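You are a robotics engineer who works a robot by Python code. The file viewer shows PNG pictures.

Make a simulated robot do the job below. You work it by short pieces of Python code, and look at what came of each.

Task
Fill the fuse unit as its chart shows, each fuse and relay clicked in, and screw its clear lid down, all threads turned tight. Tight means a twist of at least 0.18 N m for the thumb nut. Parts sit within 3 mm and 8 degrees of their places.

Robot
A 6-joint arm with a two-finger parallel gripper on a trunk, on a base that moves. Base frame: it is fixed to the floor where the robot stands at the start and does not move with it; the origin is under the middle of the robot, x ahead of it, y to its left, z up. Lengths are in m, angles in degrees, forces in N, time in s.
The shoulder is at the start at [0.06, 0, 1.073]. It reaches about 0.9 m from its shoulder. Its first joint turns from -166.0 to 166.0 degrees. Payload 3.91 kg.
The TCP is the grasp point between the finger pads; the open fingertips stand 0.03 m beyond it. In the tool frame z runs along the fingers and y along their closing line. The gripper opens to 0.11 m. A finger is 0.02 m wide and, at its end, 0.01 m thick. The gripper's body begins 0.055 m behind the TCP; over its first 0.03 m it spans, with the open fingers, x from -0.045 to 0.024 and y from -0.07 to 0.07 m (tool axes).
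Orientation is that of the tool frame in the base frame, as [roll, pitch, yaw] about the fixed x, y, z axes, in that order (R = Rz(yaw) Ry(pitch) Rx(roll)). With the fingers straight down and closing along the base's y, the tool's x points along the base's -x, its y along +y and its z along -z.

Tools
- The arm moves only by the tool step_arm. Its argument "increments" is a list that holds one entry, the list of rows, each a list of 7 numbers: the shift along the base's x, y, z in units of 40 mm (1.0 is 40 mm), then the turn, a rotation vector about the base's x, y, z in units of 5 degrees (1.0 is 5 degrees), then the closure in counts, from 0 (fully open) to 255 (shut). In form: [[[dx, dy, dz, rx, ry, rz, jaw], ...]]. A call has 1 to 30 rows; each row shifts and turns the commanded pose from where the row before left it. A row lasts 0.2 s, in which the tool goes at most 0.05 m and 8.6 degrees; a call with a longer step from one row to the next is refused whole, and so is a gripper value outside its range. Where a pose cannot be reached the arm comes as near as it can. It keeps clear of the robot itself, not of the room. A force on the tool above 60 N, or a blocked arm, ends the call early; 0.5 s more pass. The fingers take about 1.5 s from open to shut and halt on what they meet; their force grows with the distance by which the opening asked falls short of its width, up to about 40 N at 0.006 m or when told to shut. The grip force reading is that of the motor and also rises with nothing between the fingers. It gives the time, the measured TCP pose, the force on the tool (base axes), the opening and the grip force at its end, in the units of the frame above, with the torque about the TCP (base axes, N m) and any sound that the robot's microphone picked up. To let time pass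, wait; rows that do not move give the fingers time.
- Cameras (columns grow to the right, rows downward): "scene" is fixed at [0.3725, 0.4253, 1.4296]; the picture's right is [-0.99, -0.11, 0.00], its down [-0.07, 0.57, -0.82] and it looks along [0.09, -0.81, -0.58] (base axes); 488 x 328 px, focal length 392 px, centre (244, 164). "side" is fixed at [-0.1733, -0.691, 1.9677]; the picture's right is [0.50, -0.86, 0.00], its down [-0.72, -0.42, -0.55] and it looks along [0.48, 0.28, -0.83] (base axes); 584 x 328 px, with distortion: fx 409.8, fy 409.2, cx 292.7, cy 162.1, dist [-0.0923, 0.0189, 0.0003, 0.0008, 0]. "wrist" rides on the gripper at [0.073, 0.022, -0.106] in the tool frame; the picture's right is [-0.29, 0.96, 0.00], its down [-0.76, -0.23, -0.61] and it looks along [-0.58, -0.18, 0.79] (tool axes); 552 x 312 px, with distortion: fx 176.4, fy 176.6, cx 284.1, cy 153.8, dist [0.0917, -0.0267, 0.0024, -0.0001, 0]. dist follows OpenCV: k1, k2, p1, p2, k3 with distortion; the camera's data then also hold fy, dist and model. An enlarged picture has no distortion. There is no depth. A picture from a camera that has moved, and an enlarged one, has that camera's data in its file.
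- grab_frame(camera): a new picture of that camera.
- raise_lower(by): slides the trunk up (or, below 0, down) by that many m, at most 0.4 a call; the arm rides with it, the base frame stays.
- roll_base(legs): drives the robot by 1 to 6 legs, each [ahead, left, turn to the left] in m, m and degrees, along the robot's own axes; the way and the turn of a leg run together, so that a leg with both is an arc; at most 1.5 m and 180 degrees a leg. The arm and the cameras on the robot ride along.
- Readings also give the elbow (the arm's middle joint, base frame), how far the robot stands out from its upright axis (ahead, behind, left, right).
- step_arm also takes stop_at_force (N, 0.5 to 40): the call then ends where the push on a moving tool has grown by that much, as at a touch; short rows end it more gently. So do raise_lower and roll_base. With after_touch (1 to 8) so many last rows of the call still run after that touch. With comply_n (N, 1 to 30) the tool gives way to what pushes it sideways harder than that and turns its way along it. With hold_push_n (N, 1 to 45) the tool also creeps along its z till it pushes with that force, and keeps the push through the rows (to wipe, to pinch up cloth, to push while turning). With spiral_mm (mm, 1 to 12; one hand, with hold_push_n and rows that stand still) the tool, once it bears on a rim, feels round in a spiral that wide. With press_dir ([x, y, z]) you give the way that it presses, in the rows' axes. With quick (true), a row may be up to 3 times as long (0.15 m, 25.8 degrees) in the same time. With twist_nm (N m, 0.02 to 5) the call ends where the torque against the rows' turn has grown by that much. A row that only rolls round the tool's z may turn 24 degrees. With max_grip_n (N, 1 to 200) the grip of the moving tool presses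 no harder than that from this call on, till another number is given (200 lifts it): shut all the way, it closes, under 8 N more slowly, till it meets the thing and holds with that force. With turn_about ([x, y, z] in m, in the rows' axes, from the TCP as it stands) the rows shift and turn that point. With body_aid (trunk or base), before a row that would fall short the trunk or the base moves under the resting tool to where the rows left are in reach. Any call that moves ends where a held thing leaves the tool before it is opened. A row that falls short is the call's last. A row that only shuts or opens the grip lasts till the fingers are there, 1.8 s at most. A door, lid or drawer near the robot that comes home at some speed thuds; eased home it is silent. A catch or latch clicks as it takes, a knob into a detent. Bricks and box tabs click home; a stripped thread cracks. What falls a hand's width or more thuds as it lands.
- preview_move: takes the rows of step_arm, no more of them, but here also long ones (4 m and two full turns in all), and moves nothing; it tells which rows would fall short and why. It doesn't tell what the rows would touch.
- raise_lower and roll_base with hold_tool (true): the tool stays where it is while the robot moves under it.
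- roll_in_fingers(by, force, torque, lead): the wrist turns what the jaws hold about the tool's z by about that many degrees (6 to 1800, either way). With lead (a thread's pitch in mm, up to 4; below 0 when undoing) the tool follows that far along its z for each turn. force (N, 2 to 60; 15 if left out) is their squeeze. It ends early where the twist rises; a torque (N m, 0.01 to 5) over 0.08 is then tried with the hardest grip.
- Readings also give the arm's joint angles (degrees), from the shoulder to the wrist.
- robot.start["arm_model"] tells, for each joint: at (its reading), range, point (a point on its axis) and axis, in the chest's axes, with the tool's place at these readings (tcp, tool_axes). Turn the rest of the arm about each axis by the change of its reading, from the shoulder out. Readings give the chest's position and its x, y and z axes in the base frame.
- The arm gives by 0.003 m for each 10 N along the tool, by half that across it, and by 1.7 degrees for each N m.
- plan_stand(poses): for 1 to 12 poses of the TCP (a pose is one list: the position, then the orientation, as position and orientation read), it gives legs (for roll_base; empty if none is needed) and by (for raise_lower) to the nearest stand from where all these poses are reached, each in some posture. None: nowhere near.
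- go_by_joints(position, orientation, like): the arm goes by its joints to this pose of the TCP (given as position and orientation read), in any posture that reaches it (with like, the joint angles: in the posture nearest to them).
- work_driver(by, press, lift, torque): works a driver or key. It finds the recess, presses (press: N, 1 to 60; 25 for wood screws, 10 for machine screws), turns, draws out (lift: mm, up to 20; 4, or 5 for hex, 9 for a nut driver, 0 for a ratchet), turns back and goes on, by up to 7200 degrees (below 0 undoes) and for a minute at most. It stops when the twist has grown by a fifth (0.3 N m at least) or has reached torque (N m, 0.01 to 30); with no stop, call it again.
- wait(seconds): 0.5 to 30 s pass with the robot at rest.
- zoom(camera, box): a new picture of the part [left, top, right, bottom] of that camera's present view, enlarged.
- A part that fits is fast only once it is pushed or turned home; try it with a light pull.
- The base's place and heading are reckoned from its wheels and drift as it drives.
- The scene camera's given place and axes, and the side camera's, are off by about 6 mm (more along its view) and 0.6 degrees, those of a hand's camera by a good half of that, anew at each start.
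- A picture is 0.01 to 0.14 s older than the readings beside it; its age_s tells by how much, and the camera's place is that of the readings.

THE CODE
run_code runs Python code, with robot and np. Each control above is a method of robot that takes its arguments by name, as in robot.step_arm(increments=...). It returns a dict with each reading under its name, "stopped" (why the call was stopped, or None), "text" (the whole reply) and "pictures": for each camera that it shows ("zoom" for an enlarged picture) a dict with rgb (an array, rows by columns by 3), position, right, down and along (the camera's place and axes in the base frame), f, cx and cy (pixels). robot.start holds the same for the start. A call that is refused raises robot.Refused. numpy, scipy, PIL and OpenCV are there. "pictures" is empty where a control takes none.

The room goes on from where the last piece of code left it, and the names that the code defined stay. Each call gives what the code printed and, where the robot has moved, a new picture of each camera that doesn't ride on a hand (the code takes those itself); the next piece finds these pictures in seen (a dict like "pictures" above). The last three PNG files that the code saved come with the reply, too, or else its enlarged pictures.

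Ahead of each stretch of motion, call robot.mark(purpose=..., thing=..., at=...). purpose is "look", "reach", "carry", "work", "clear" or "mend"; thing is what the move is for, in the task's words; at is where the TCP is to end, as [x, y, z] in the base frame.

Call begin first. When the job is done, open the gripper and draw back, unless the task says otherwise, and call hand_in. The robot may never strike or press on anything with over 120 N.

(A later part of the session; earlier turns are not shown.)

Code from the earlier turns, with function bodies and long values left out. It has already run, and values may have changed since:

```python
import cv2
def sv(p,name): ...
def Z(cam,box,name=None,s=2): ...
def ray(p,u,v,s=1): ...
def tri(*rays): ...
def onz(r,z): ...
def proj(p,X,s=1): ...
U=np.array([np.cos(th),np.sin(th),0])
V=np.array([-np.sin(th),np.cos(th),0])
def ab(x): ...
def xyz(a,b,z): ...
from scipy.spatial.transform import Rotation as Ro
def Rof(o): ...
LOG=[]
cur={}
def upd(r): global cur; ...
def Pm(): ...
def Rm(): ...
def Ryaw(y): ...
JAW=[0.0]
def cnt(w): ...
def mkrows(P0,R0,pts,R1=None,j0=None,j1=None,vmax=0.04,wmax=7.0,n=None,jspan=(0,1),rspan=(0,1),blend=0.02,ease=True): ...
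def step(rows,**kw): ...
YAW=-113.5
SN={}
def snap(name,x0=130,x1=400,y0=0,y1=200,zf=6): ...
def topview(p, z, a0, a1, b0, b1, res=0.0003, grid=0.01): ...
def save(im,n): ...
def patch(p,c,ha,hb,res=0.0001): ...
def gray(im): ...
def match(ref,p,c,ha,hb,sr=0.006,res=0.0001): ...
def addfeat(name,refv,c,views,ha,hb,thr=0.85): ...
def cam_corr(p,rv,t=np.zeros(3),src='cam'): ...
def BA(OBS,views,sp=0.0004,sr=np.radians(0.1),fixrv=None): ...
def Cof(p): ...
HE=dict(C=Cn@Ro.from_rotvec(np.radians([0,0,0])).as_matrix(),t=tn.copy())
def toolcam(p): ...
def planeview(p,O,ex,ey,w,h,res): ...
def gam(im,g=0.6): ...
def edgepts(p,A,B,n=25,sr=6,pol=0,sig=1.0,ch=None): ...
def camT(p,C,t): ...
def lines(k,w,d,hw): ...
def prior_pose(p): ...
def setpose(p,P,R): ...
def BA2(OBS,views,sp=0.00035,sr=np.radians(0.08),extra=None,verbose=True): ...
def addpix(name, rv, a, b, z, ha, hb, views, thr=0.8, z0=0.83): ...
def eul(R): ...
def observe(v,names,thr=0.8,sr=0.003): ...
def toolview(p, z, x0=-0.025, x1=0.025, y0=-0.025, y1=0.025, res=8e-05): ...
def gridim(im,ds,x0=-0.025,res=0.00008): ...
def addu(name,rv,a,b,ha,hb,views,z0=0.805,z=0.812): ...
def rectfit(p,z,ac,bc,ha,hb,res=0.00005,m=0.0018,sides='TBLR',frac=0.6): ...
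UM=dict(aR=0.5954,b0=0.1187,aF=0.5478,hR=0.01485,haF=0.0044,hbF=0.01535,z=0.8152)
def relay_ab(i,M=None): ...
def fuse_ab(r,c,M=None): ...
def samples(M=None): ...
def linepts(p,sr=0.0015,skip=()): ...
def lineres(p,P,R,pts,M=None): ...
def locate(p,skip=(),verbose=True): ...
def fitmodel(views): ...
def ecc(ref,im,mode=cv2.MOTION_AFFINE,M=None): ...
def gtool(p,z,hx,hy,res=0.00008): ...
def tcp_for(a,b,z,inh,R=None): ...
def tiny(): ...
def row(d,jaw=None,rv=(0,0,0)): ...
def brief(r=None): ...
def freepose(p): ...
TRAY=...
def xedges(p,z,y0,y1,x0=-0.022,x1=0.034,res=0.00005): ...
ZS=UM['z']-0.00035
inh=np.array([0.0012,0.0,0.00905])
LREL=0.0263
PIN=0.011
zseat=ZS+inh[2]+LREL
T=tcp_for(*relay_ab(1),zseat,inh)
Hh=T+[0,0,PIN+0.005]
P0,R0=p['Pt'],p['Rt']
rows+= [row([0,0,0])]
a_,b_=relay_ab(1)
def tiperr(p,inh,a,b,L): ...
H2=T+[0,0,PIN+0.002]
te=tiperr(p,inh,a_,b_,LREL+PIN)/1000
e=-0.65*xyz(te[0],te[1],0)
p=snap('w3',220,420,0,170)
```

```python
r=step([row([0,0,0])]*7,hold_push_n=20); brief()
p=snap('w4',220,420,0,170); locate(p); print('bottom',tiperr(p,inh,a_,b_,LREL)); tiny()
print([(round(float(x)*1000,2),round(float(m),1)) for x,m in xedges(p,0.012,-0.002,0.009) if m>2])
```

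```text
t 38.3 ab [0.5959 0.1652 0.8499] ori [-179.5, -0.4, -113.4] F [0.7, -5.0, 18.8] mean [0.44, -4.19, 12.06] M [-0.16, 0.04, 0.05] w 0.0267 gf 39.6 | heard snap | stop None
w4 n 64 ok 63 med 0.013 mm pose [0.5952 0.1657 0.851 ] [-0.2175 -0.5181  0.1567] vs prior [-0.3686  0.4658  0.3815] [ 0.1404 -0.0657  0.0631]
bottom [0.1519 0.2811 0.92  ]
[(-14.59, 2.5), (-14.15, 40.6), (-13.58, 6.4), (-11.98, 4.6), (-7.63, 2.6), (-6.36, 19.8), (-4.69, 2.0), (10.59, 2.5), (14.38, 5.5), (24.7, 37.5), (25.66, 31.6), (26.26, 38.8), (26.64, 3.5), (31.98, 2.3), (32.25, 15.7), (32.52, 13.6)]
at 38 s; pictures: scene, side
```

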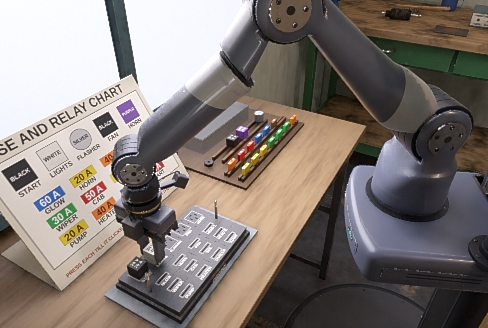

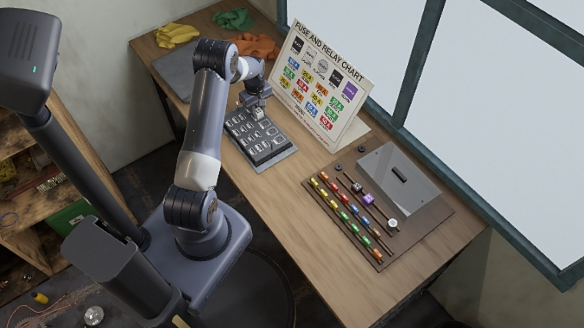

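```python
def pull(extra=0.0022):
    d=cur['wrist_force'][2]/2600+extra
    r=step([row([0,0,d*0.6]),row([0,0,d*0.4]),row([0,0,0]),row([0,0,0])]); brief()
pull()
p=snap('w5',220,420,0,170); locate(p); print('bottom',tiperr(p,inh,a_,b_,LREL))
Q=Z('scene',[125,240,180,285],'c.png')
```

```text
t 39.2 ab [0.5961 0.1653 0.8499] ori [-179.9, -0.4, -113.4] F [1.3, -4.1, -2.9] mean [1.1, -4.35, -2.86] M [-0.08, -0.11, 0.03] w 0.0267 gf 40.1 | heard None | stop None
w5 n 64 ok 63 med 0.012 mm pose [0.5954 0.1657 0.851 ] [-0.2539 -0.2824  0.1656] vs prior [-0.5439 -0.0362  0.9647] [ 0.1693 -0.1375  0.0996]
bottom [0.1793 0.2844 0.9016]
at 39 s; pictures: scene, side, c.png
```

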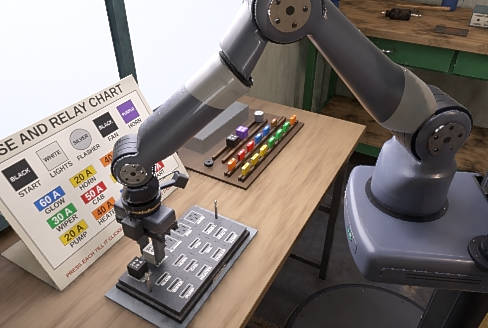

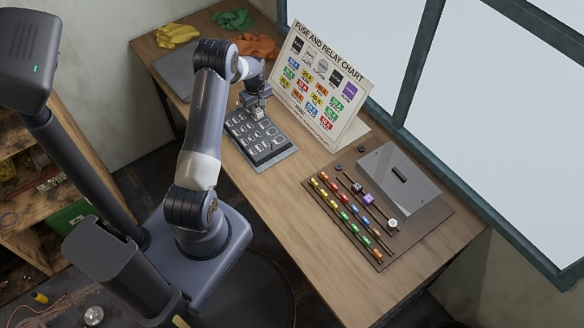

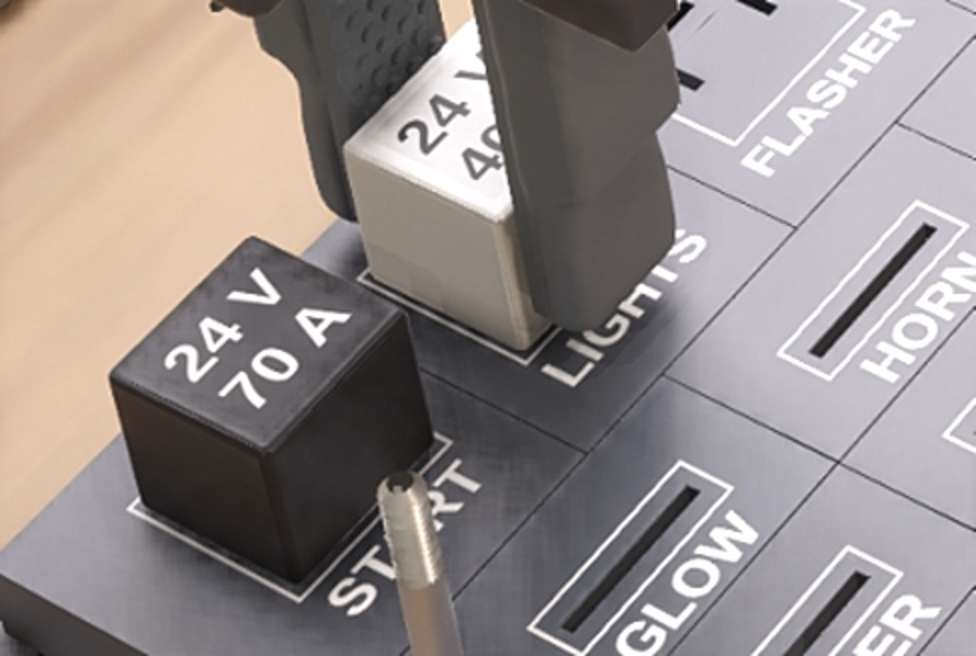

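```python
TRAY['si']=(0.6811,-0.4505,0.833)
ERRT=[]; ERRU=[]
def release_and_reach(p,name,G,wopen,wnext,comp,zc=0.93,prev=''):
    P0,R0=p['Pt'],p['Rt']
    robot.mark(purpose='clear',thing=prev,at=list(P0+[0,0,0.03]))
    r=step([row([0,0,0],cnt(wopen))])
    robot.mark(purpose='reach',thing=name,at=list(G))
    Gc=G-xyz(*comp)
    rows=mkrows(P0,R0,[np.r_[P0[:2],zc],np.r_[Gc[:2],zc-0.01],Gc],Ryaw(YAW),j1=cnt(wnext),jspan=(0.2,0.8),blend=0.045,vmax=0.045)
    r=step(rows); brief()
g=TRAY['si']; G=xyz(g[0],g[1],g[2]+0.010)
release_and_reach(p,'silver flasher',G,0.036,0.039,(0,0.001,-0.0015),prev='white relay')
p=snap('g3',240,340,70,165); setpose(p,*prior_pose(p)); print(ab(p['Pt']),eul(p['Rt']),'err',ab(p['Pt']-G)*1000)
save(gridim(gam(toolview(p,0.010,x1=0.035),1),(-.014,0,.014)),'a.png')
```

```text
t 45.4 ab [ 0.6783 -0.4528  0.8462] ori [179.8, 0.0, -113.3] F [0.0, -0.3, 0.0] mean None M [-0.03, -0.02, 0.02] w 0.0389 gf 0.1 | heard None | stop None
[ 0.6783 -0.4534  0.8465] [-0.0607  0.2733  0.1965] err [-2.7717 -2.8895  3.4599]
at 45 s; pictures: scene, side, a.png
```

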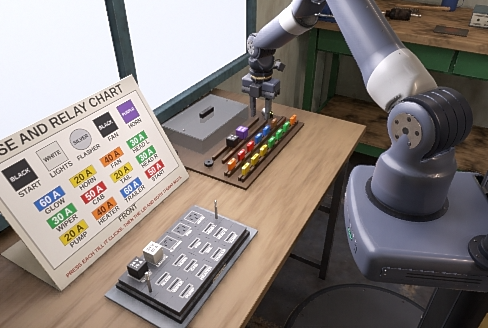

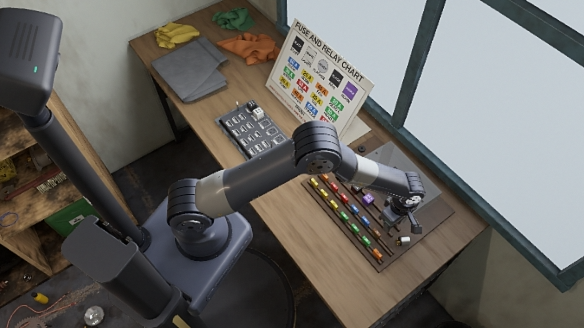

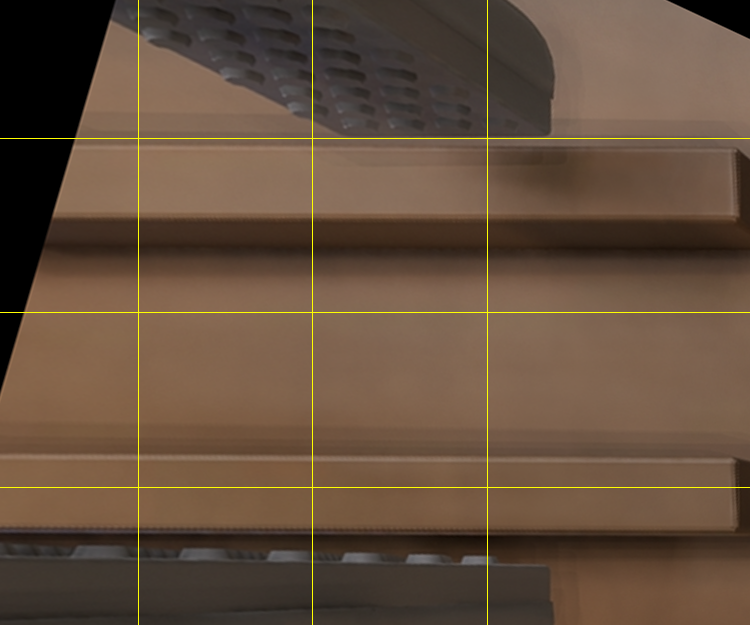

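```python
Q=Z('side',[375,205,435,260],'a.png')
Q2=Z('scene',[235,90,305,140],'b.png')
p=snap('m1',100,450,0,150); setpose(p,*prior_pose(p))
save(p['rgb'][::2,::2],'c.png'); print(cur['text'])
```

```text
time_s: 45.4
position: [0.4415, -0.6857, 0.8462]
orientation: [179.8, 0.0, -113.3]
wrist_force: [0.0, -0.3, 0.0]
moment: [-0.03, -0.02, 0.02]
width: 0.0389
grasp_force: 0.1
joint angles: [52.8, 61.8, 0.0, 63.5, -0.2, 54.8, -120.0]
elbow: [0.2892, -0.4779, 1.2685]
joints allow a turn about the tool's z of: [290.0, -50.0]
trunk travel left (down, up): [-0.513, 0.077]
robot x, y, heading: [0.0481, -0.2312, -0.6]
stands out: [0.461, 0.296, 0.296, 0.533]
chest position: [0.0466, -0.2324, 1.0726]
chest axes: [[0.9999, -0.0104, -0.0006], [0.0104, 0.9999, 0.0007], [0.0006, -0.0007, 1.0]]
at 45 s; pictures: a.png, b.png, c.png
```

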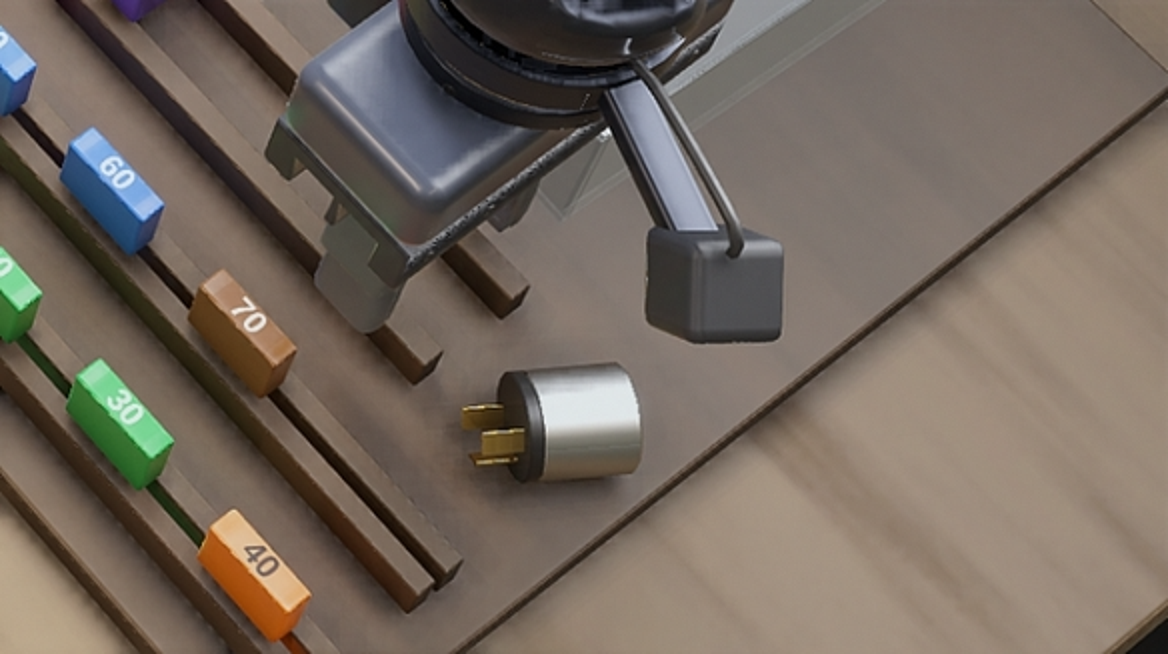

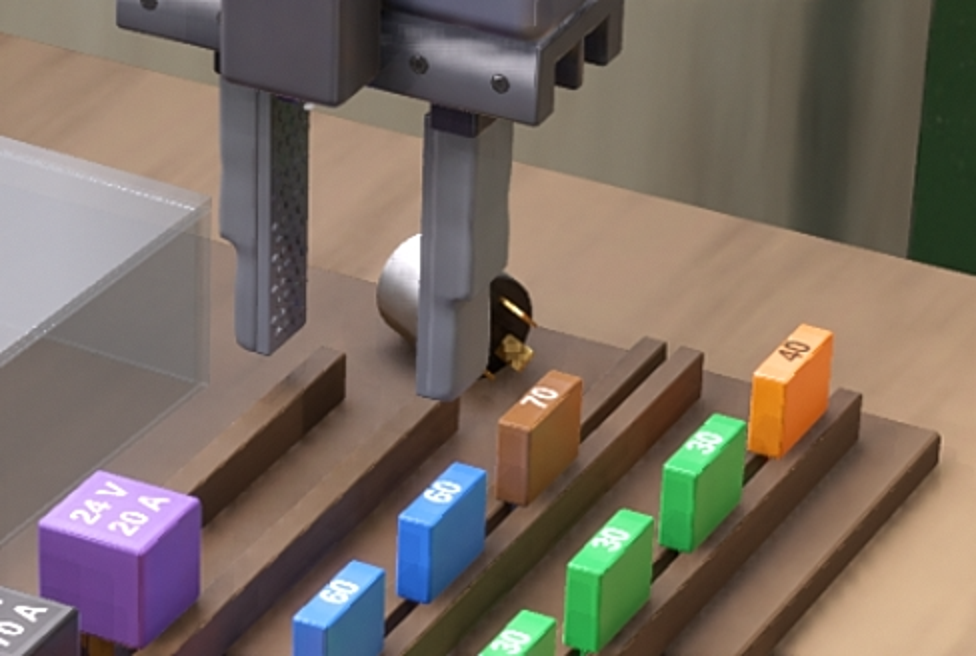

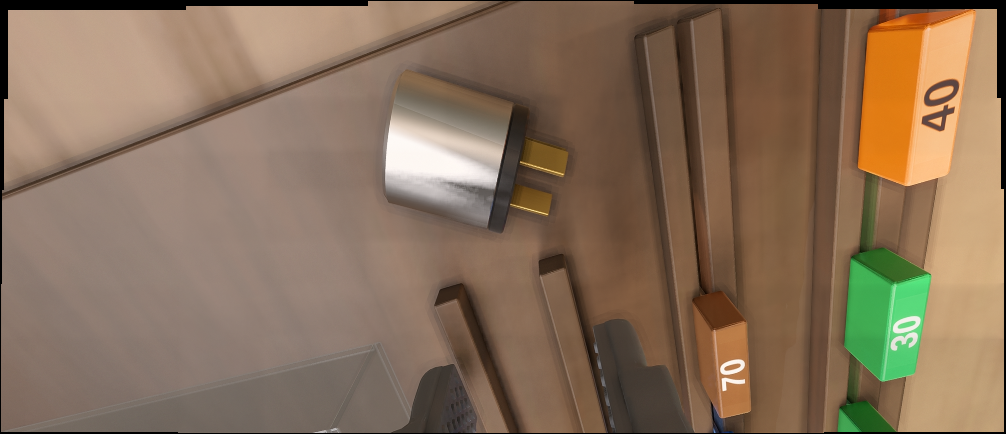

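```python
p=SN['m1']; print(ab(p['position']))
save(topview(p,0.805,0.63,0.72,-0.55,-0.46,0.0001,0.005),'a.png')
Q3=Z('side',[392,230,414,250],'b.png')
Q4=Z('scene',[264,104,284,120],'c.png')
```

```text
[ 0.6581 -0.5261  0.9513]
at 45 s; pictures: a.png, b.png, c.png
```

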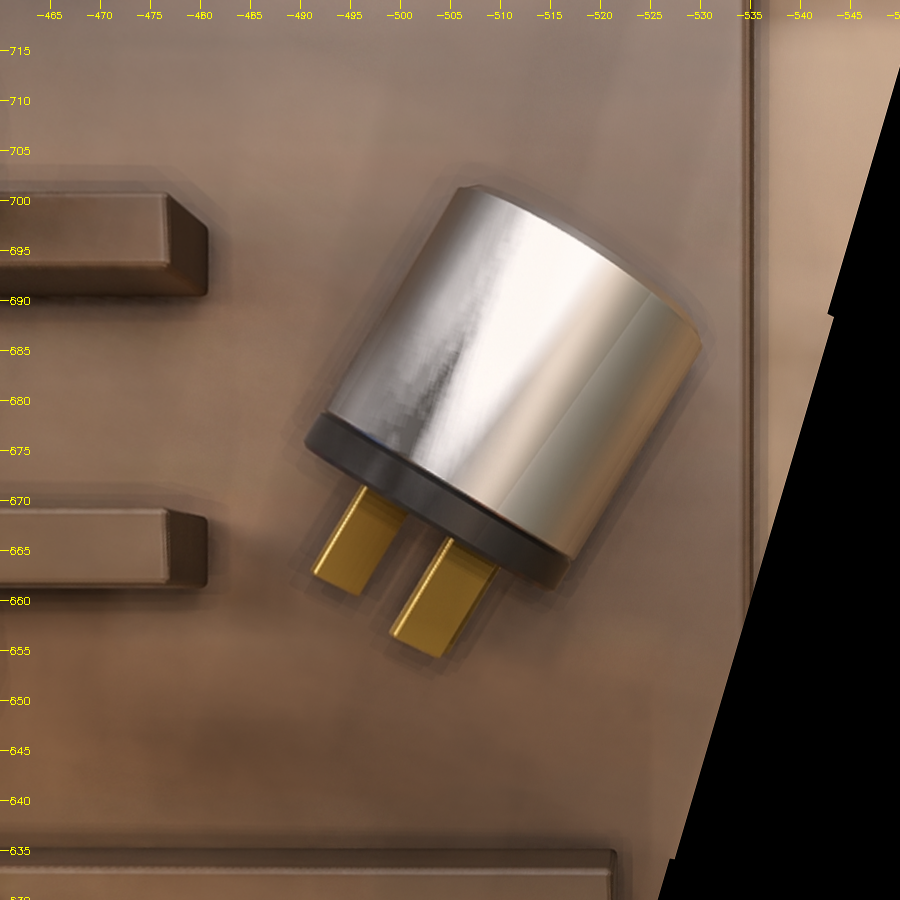

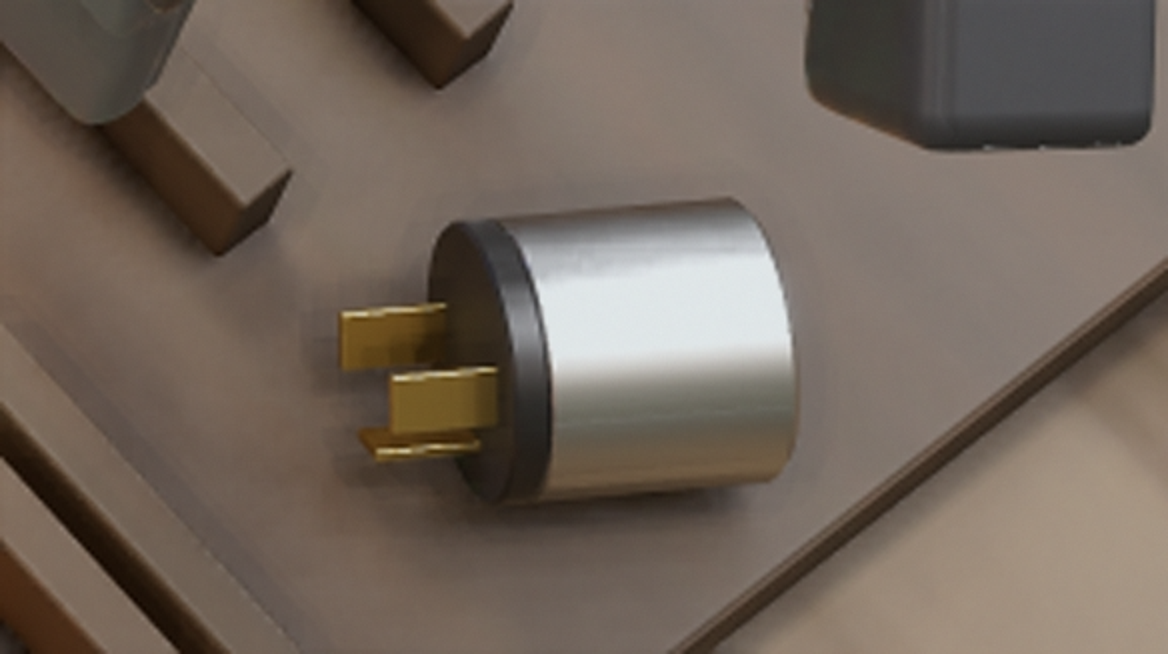

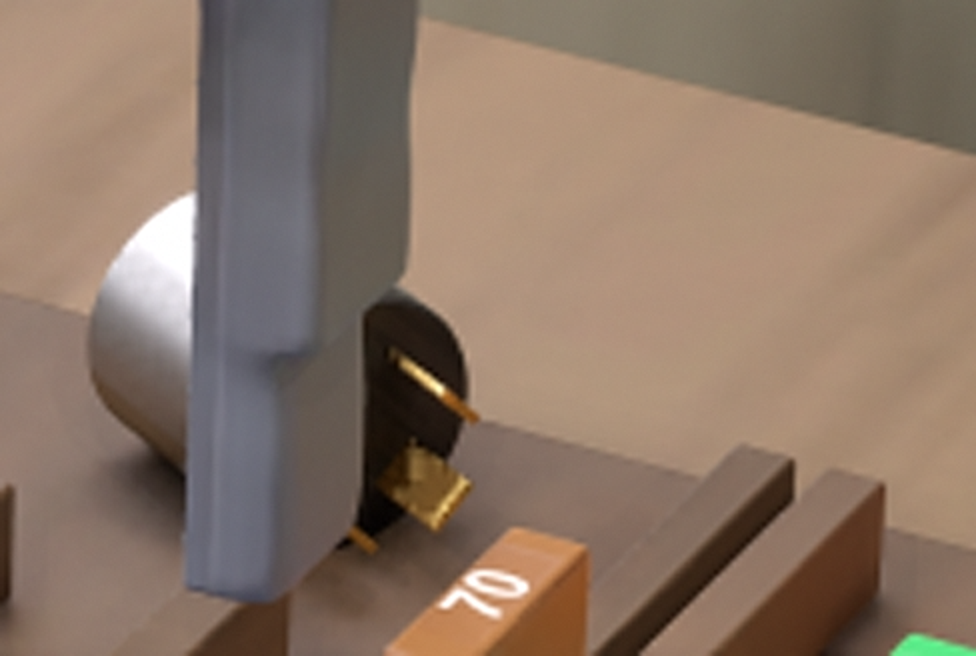

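```python
def abv(a,b,z): return xyz(a,b,z)
zv=np.array([0,0,1.])
def frames(az,roll,alpha):
    d=abv(np.cos(np.radians(az)),np.sin(np.radians(az)),0); n=np.cross(zv,d)
    back=-np.sin(np.radians(roll+90))*n+np.cos(np.radians(roll+90))*zv
    Rf=np.stack([back,np.cross(d,back),d],1)           # flasher frame: back, left, up
    al=np.radians(alpha); tz=-np.cos(al)*zv-np.sin(al)*d; tx=np.cos(al)*d-np.sin(al)*zv
    return d,Rf,np.stack([tx,np.cross(tz,tx),tz],1)
def eu(R): return list(Ro.from_matrix(R).as_euler('xyz',degrees=True))
Bf=xyz(0.6685,-0.503,0.805); Rsock=np.stack([U,V,zv],1); Bs=xyz(*relay_ab(2),ZS)
for al in(45,40,30,15):
    d,Rf,Rg=frames(-30.8,45.7,al); Pg=Bf+0.012*d-0.005*zv-0.03*Rg[:,2]
    Rx=Rsock@Rf.T; Ri=Rx@Rg; Pi=Bs+Rx@(Pg-Bf)
    r=robot.plan_stand(poses=[list(Pg)+eu(Rg),list(Pg-0.04*Rg[:,2])+eu(Rg),list(Pi)+eu(Ri),list(Pi+[0,0,0.06])+eu(Ri)])
    print(al,ab(Pg),np.round(eu(Rg)),ab(Pi),np.round(eu(Ri)),r['text'].replace('\n',' '))
    r=robot.plan_stand(poses=[list(Pi)+eu(Ri),list(Pi+[0,0,0.06])+eu(Ri)]); print('   insertion only',r['text'].replace('\n',' '))
tiny()
```

```text
45 [ 0.697  -0.52    0.8212] [180.  45. -54.] [0.5838 0.1077 0.8479] [-180.  -45.   21.] legs: [[0.0, -0.15, 0.0], [0.0, 0.0, -60.0]] by: 0.0
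   insertion only legs: [] by: 0.0
40 [ 0.6954 -0.519   0.823 ] [-180.   40.  -54.] [0.5825 0.1065 0.846 ] [180. -50.  21.] legs: [[0.0, -0.15, 0.0], [0.0, 0.0, -60.0]] by: 0.0
   insertion only legs: [] by: 0.0
30 [ 0.6917 -0.5168  0.826 ] [180.  30. -54.] [0.5803 0.1044 0.8417] [180. -60.  21.] legs: [[0.0, -0.15, 0.0], [0.0, 0.0, -60.0]] by: 0.0
   insertion only legs: [] by: 0.0
15 [ 0.6855 -0.5131  0.829 ] [180.  15. -54.] [0.5782 0.1023 0.8345] [180. -75.  21.] legs: [[0.0, -0.15, 0.0], [0.0, 0.0, -30.0]] by: 0.0
   insertion only legs: [] by: 0.0
at 45 s; pictures: scene, side
```

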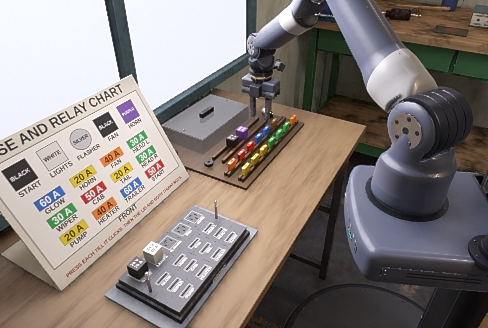

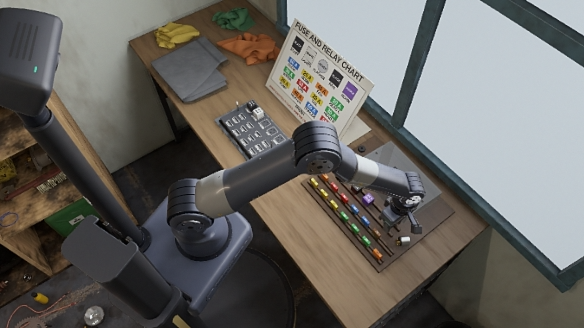

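```python
def frames2(az,roll,alpha):
    d,Rf,Rg=frames(az,roll,alpha); return d,Rf,Rg@np.diag([-1,-1,1])
def prev(seq,P0=None,R0=None):
    P0=Pm() if P0 is None else P0; R0=Rm() if R0 is None else R0; rows=[]
    for P,R,n in seq:
        rv=Ro.from_matrix(R@R0.T).as_rotvec(degrees=True)
        rows+=[row((P-P0)/n,rv=rv/n)]*n; P0,R0=P,R
    return robot.preview_move(increments=[rows])['text']
d1,Rf1,Rg1=frames2(-30.8,45.7,0); Pg1=Bf+0.015*d1+0.024*zv
d2,Rf2,Rg2=frames2(90,45.7,0); B2=xyz(0.47,-0.27,0.799); Pg2=B2+0.015*d2+0.024*zv
AL=55
_,_,Rg3=frames2(90,45.7,AL); Pg3=B2+0.012*d2-0.004*zv-0.03*Rg3[:,2]
Rx=Rsock@Rf2.T; Ri=Rx@Rg3; Pi=Bs+Rx@(Pg3-B2); print(ab(Pg3),ab(Pi),eu(Ri),ab(Pi+Ri@HE['t']))
print(prev([(Pg1+[0,0,0.05],Rg1,3),(Pg1,Rg1,1),(Pg1+[0,0,.07],Rg1,1),(Pg2+[0,0,.07],Rg2,4),(Pg2,Rg2,1),(Pg3,Rg3,5),(Pg3+[0,0,.08],Rg3,1),(Pi+[0,0,.10],Ri,10),(Pi,Ri,2)]))
# tray height from the rail's end
o=ab(SN['m1']['position']); print('rail top/bottom', (o[1]+0.4768)/(o[1]+0.4808)*(o[2]-0.805))
for v in('v1','m1'): print(v,ab(SN[v]['position']))
tiny()
```

```text
[ 0.47   -0.2334  0.8122] [0.5859 0.1098 0.8513] [np.float64(-180.0), np.float64(35.000000000000014), np.float64(-159.19999999999996)] [0.4856 0.0413 0.8953]
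every row is in reach
rail top/bottom 0.15923831692273324
v1 [ 0.5397 -0.5131  1.0955]
m1 [ 0.6581 -0.5261  0.9513]
at 45 s; pictures: scene, side
```

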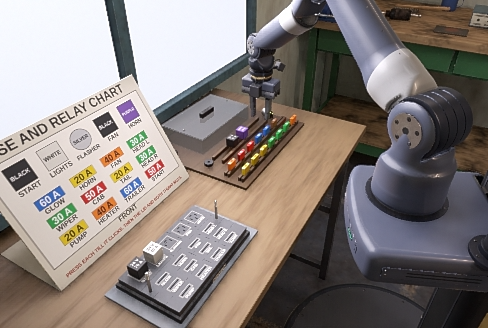

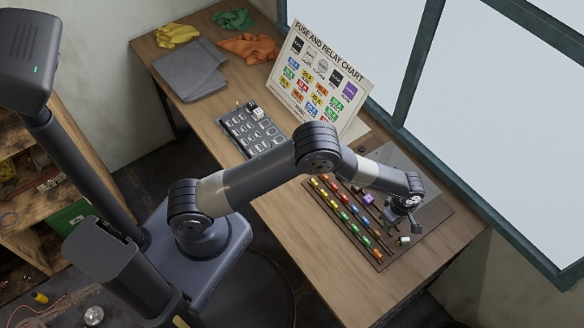

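```python
p=SN['m1']; P0,R0=p['Pt'],p['Rt']
robot.mark(purpose='mend',thing='silver flasher',at=list(Pg1))
H1=Pg1+[0,0,0.045]
rows=mkrows(P0,R0,[np.r_[P0[:2],0.885]],None,vmax=0.025)+mkrows(np.r_[P0[:2],0.885],R0,[np.r_[H1[:2],0.895],H1],Rg1,j1=cnt(0.044),wmax=8.4,blend=0.03)
print(len(rows)); r=step(rows); brief(); print(r['joint angles'])
p=snap('m2',200,380,40,190); setpose(p,*prior_pose(p)); print('err',ab(p['Pt']-H1)*1000,Ro.from_matrix(p['Rt']@Rg1.T).as_rotvec(degrees=True))
save(topview(p,0.805,0.63,0.72,-0.55,-0.46,0.0001,0.005),'a.png')
```

```text
19
t 49.8 ab [ 0.684  -0.5082  0.8745] ori [179.9, 0.0, 125.5] F [-0.6, -0.6, -0.4] mean None M [-0.02, 0.01, -0.01] w 0.0436 gf 0.0 | heard None | stop None
[57.3, 63.6, 0.0, 54.1, 0.2, 62.2, -3.5]
err [2.5732 2.4414 0.3311] [ 0.0782 -0.1409 -0.2208]
at 50 s; pictures: scene, side, a.png
```

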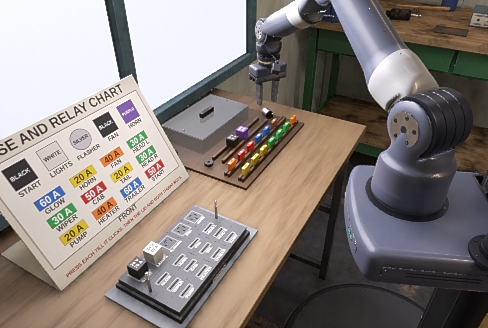

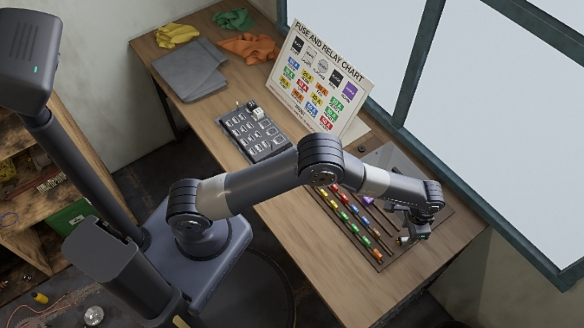

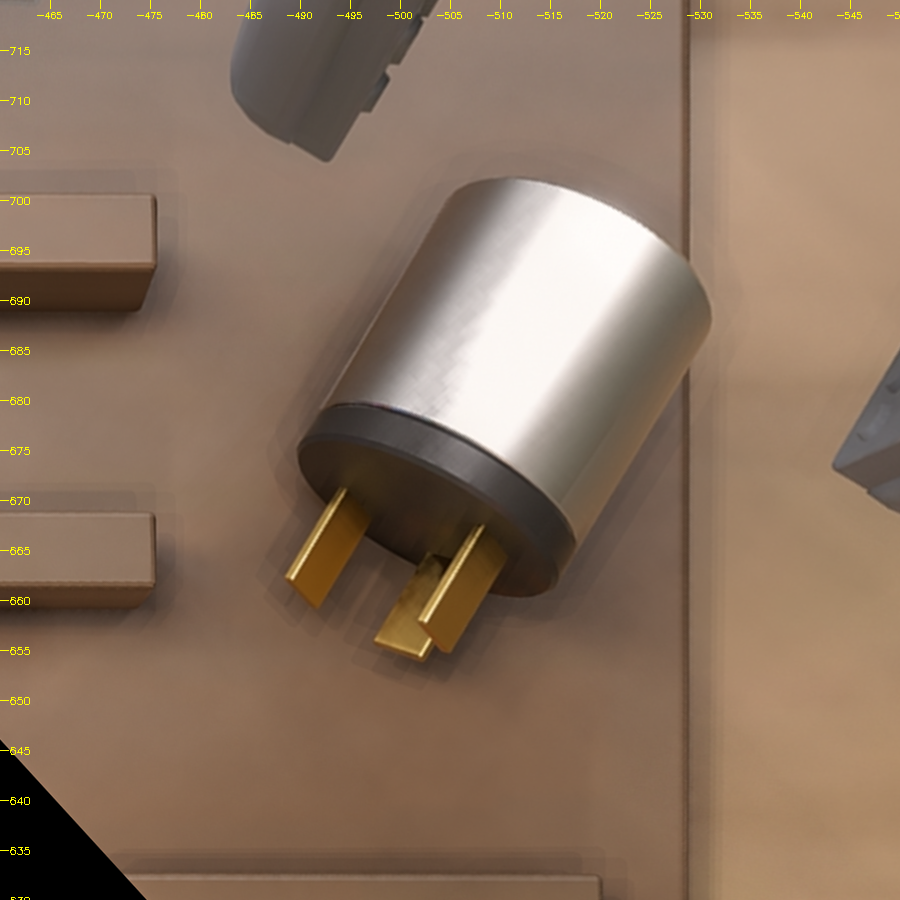

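```python
CMD=dict(P=p['Pt'].copy(),R=p['Rt'].copy()); ERRLOG=[]
def step(rows,**kw):
    r=robot.step_arm(increments=[rows],**kw); JAW[0]=rows[-1][6]
    for w in rows:
        CMD['P']=CMD['P']+np.array(w[:3])*0.04; CMD['R']=Ro.from_rotvec(np.array(w[3:6])*5,degrees=True).as_matrix()@CMD['R']
    return upd(r)
def cerr(p=None,tag=''):
    P,R=(p['Pt'],p['Rt']) if p is not None else (Pm(),Rm())
    e=ab(P-CMD['P'])*1000; er=ab(Ro.from_matrix(R@CMD['R'].T).as_rotvec(degrees=True)); ERRLOG.append((cur['time_s'],tag,e,er)); print('  actual-cmd',tag,np.round(e,2),np.round(er,2))
Gm=Pg1+[0,0,0.0005]
rows=mkrows(CMD['P'],CMD['R'],[Gm+[0,0,0.028],Gm],Rg1,vmax=0.012,j1=cnt(0.040),blend=0.008)
r=step(rows,stop_at_force=8); brief(); cerr()
p=snap('m3',200,380,40,190); setpose(p,*prior_pose(p)); cerr(p)
save(gridim(toolview(p,0.025,x1=0.035),(-.014,0,.014)),'a.png')
```

```text
t 52.1 ab [ 0.6818 -0.5102  0.8277] ori [179.7, -0.1, 125.6] F [0.3, -0.7, 0.0] mean None M [-0.01, 0.0, 0.0] w 0.0404 gf 0.1 | heard None | stop None
  actual-cmd  [ 0.39  0.52 -1.8 ] [ 0.31 -0.07 -0.1 ]
  actual-cmd  [ 0.08  0.14 -1.48] [ 0.28 -0.02 -0.13]
at 52 s; pictures: scene, side, a.png
```

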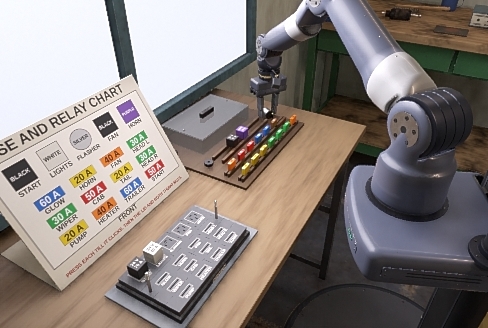

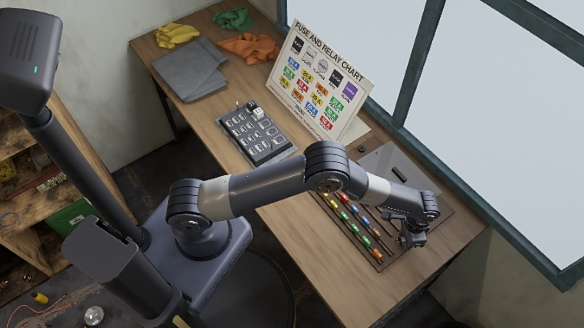

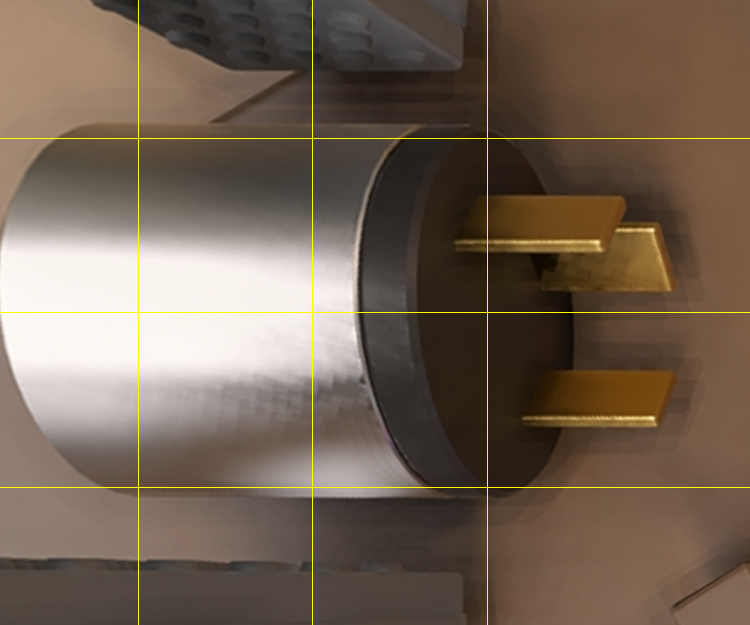

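```python
r=step([row([0,0,0],255)],max_grip_n=25); brief(); cerr()
robot.mark(purpose='mend',thing='silver flasher',at=list(Pg2))
P0=CMD['P'].copy(); Hh=Pg2+[0,0,0.012]
rows=mkrows(P0,CMD['R'],[np.r_[P0[:2],0.895],np.r_[Hh[:2],0.895],Hh],Rg2,blend=0.03,vmax=0.03,rspan=(0.1,0.85),wmax=8.4); print(len(rows))
r=step(rows); brief(); cerr()
r=step([row([0,0,-0.002])]*12,stop_at_force=3); brief(); cerr()
p=snap('m4',200,380,40,190); setpose(p,*prior_pose(p)); cerr(p)
save(gridim(toolview(p,0.0225,x1=0.035),(-.014,0,.014)),'a.png')
```

```text
t 53.1 ab [ 0.6816 -0.5098  0.8282] ori [-179.9, -0.1, 125.5] F [-0.4, -0.2, 2.0] mean [-0.23, -0.35, 0.54] M [-0.01, -0.01, -0.01] w 0.0278 gf 23.0 | heard None | stop None
  actual-cmd  [ 0.23  0.89 -1.3 ] [-0.03  0.14 -0.2 ]
22
t 57.8 ab [ 0.4696 -0.2545  0.8316] ori [179.9, 0.0, -113.8] F [-0.6, -0.4, -0.6] mean None M [0.0, 0.01, 0.01] w 0.0278 gf 23.0 | heard None | stop None
  actual-cmd  [-0.35  0.46 -3.4 ] [ 0.   0.1 -0.3]
t 60.3 ab [ 0.4691 -0.2536  0.8175] ori [179.9, 0.0, -113.8] F [0.2, -0.4, 1.9] mean None M [-0.02, 0.02, 0.01] w 0.0278 gf 22.9 | heard None | stop stopped in row 10: the force on the tool changed by as much as was asked; the commanded pose now lies on the row's line, as far along as the tool got
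  actual-cmd  [-0.88  1.43  6.5 ] [ 0.   0.1 -0.3]
  actual-cmd  [-1.08  1.12  7.35] [-0.04  0.14 -0.28]
at 60 s; pictures: scene, side, a.png
```

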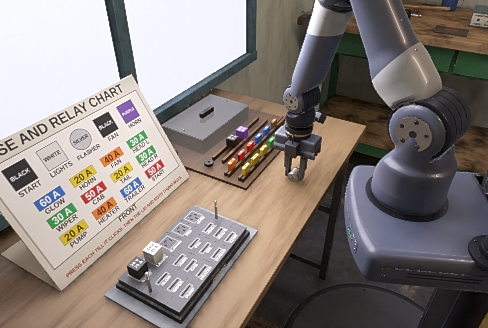

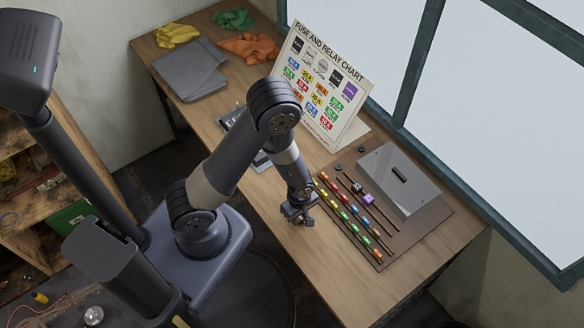

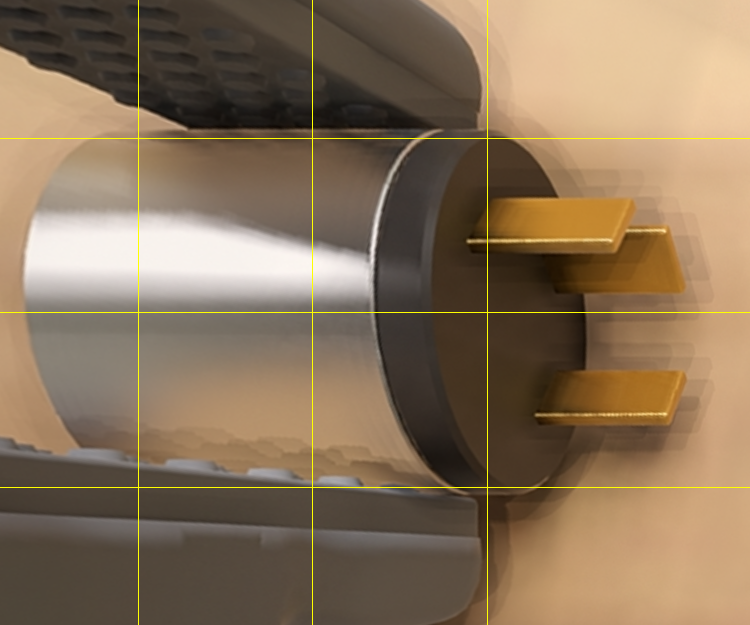

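```python
P0,R0=p['Pt'].copy(),p['Rt'].copy(); CMD.update(P=P0.copy(),R=R0.copy())
B2=P0+R0@np.array([0.016,0,0.0228]); print(ab(B2))
def poserows(P0,R0,P1,R1,piv,n,j1=None,lift=0):
    rv=Ro.from_matrix(R1@R0.T).as_rotvec(); q0=P0+R0@piv; q1=P1+R1@piv
    k=np.arange(n); w=np.minimum(1,np.minimum((k+0.8)/2.2,(n-1-k+0.6)/2.6)); f=np.r_[0,np.cumsum(w)/w.sum()]
    Ps=[q0+(q1-q0)*t+zv*lift*np.sin(np.pi*t)-Ro.from_rotvec(rv*t).as_matrix()@R0@piv for t in f]
    return [row(Ps[i+1]-Ps[i],j1,np.degrees(rv)*(f[i+1]-f[i])) for i in range(n)]
Pg3=B2+0.0108*d2-0.0005*zv-0.03*Rg3[:,2]
robot.mark(purpose='mend',thing='silver flasher',at=list(Pg3))
r=step([row([0,0,0],cnt(0.038))]); brief(); cerr()
rows=poserows(P0,R0,Pg3,Rg3,np.array([0,0,0.03]),12,lift=0.003)
r=step(rows+[row([0,0,0])]); brief(); cerr(); print(r['joint angles'])
p=snap('m5',200,380,40,190); setpose(p,*prior_pose(p)); cerr(p)
save(gam(p['rgb'],0.8),'a.png'); Q=Z('scene',[270,145,330,195],'b.png',1)
```

```text
[ 0.4688 -0.2699  0.7956]
t 61.3 ab [ 0.4694 -0.2535  0.8172] ori [179.9, 0.0, -113.8] F [-0.7, 0.4, 0.3] mean [0.17, -0.16, 0.43] M [0.03, 0.0, -0.02] w 0.0377 gf 0.1 | heard None | stop None
  actual-cmd  [ 0.51  0.34 -1.15] [ 0.04 -0.04 -0.02]
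t 64.0 ab [ 0.4677 -0.2341  0.8112] ori [179.7, -54.9, -113.0] F [-0.4, 0.2, 0.3] mean None M [-0.02, -0.01, -0.01] w 0.0377 gf 0.1 | heard None | stop None
  actual-cmd  [-1.04  0.41 -1.07] [0.1  0.17 0.25]
[2.6, 62.7, 0.0, 114.5, -68.1, 55.9, -3.3]
  actual-cmd  [-0.56  0.09 -1.11] [0.12 0.16 0.27]
at 64 s; pictures: scene, side, a.png, b.png
```

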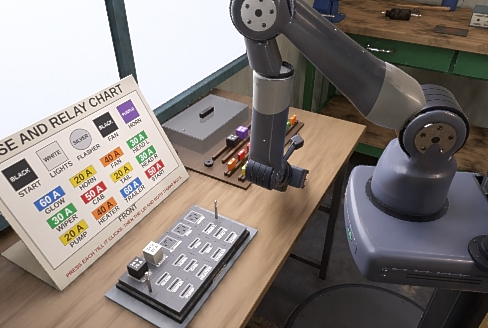

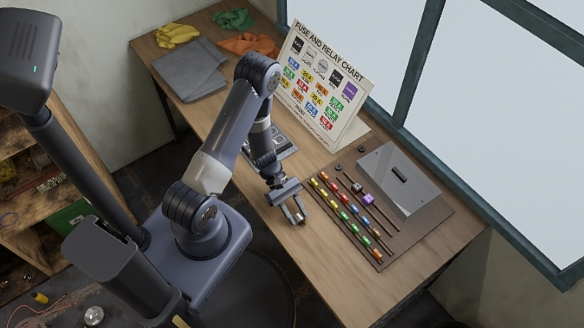

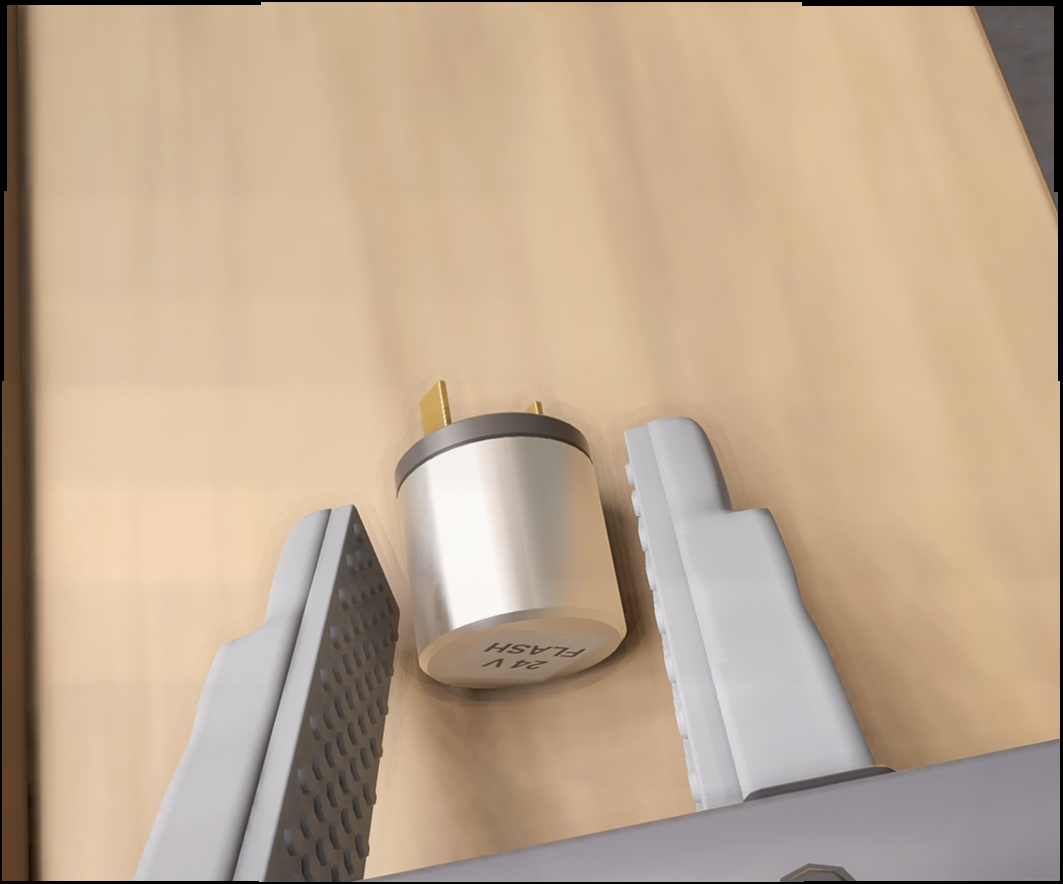

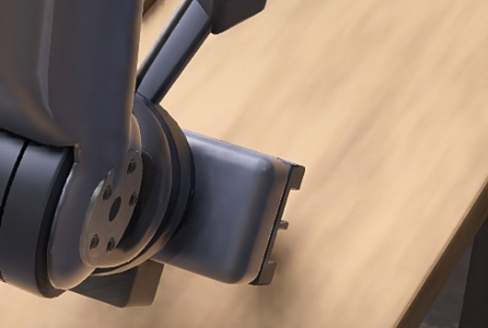

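```python
r=step([row([0,0,0],255)],max_grip_n=200); brief(); cerr()
p=snap('m6',240,335,85,170); setpose(p,*prior_pose(p)); cerr(p)
im=p['rgb']; print(im.shape,p['cx'],p['cy'])
q=toolcam(p); c=proj(q,[0,0,0.028]).astype(int); x0_,y0_=c[0]-170,c[1]-150; print(x0_,y0_)
crop=cv2.resize(im[y0_:y0_+350,x0_:x0_+340],None,fx=4,fy=4,interpolation=cv2.INTER_CUBIC); save(crop,'a.png')
Q=Z('side',[288,205,312,229],'b.png')
```

```text
t 64.8 ab [ 0.4673 -0.2342  0.8108] ori [179.6, -55.0, -112.9] F [0.7, -0.5, -0.3] mean [-0.09, -0.16, -0.11] M [-0.01, 0.0, -0.03] w 0.0275 gf 40.1 | heard None | stop None
  actual-cmd  [-1.45  0.35 -1.47] [-0.    0.23  0.27]
  actual-cmd  [-0.98  0.02 -1.49] [0.05 0.21 0.28]
(507, 567, 3) 264.0 411.0
102 125
at 65 s; pictures: scene, side, a.png, b.png
```

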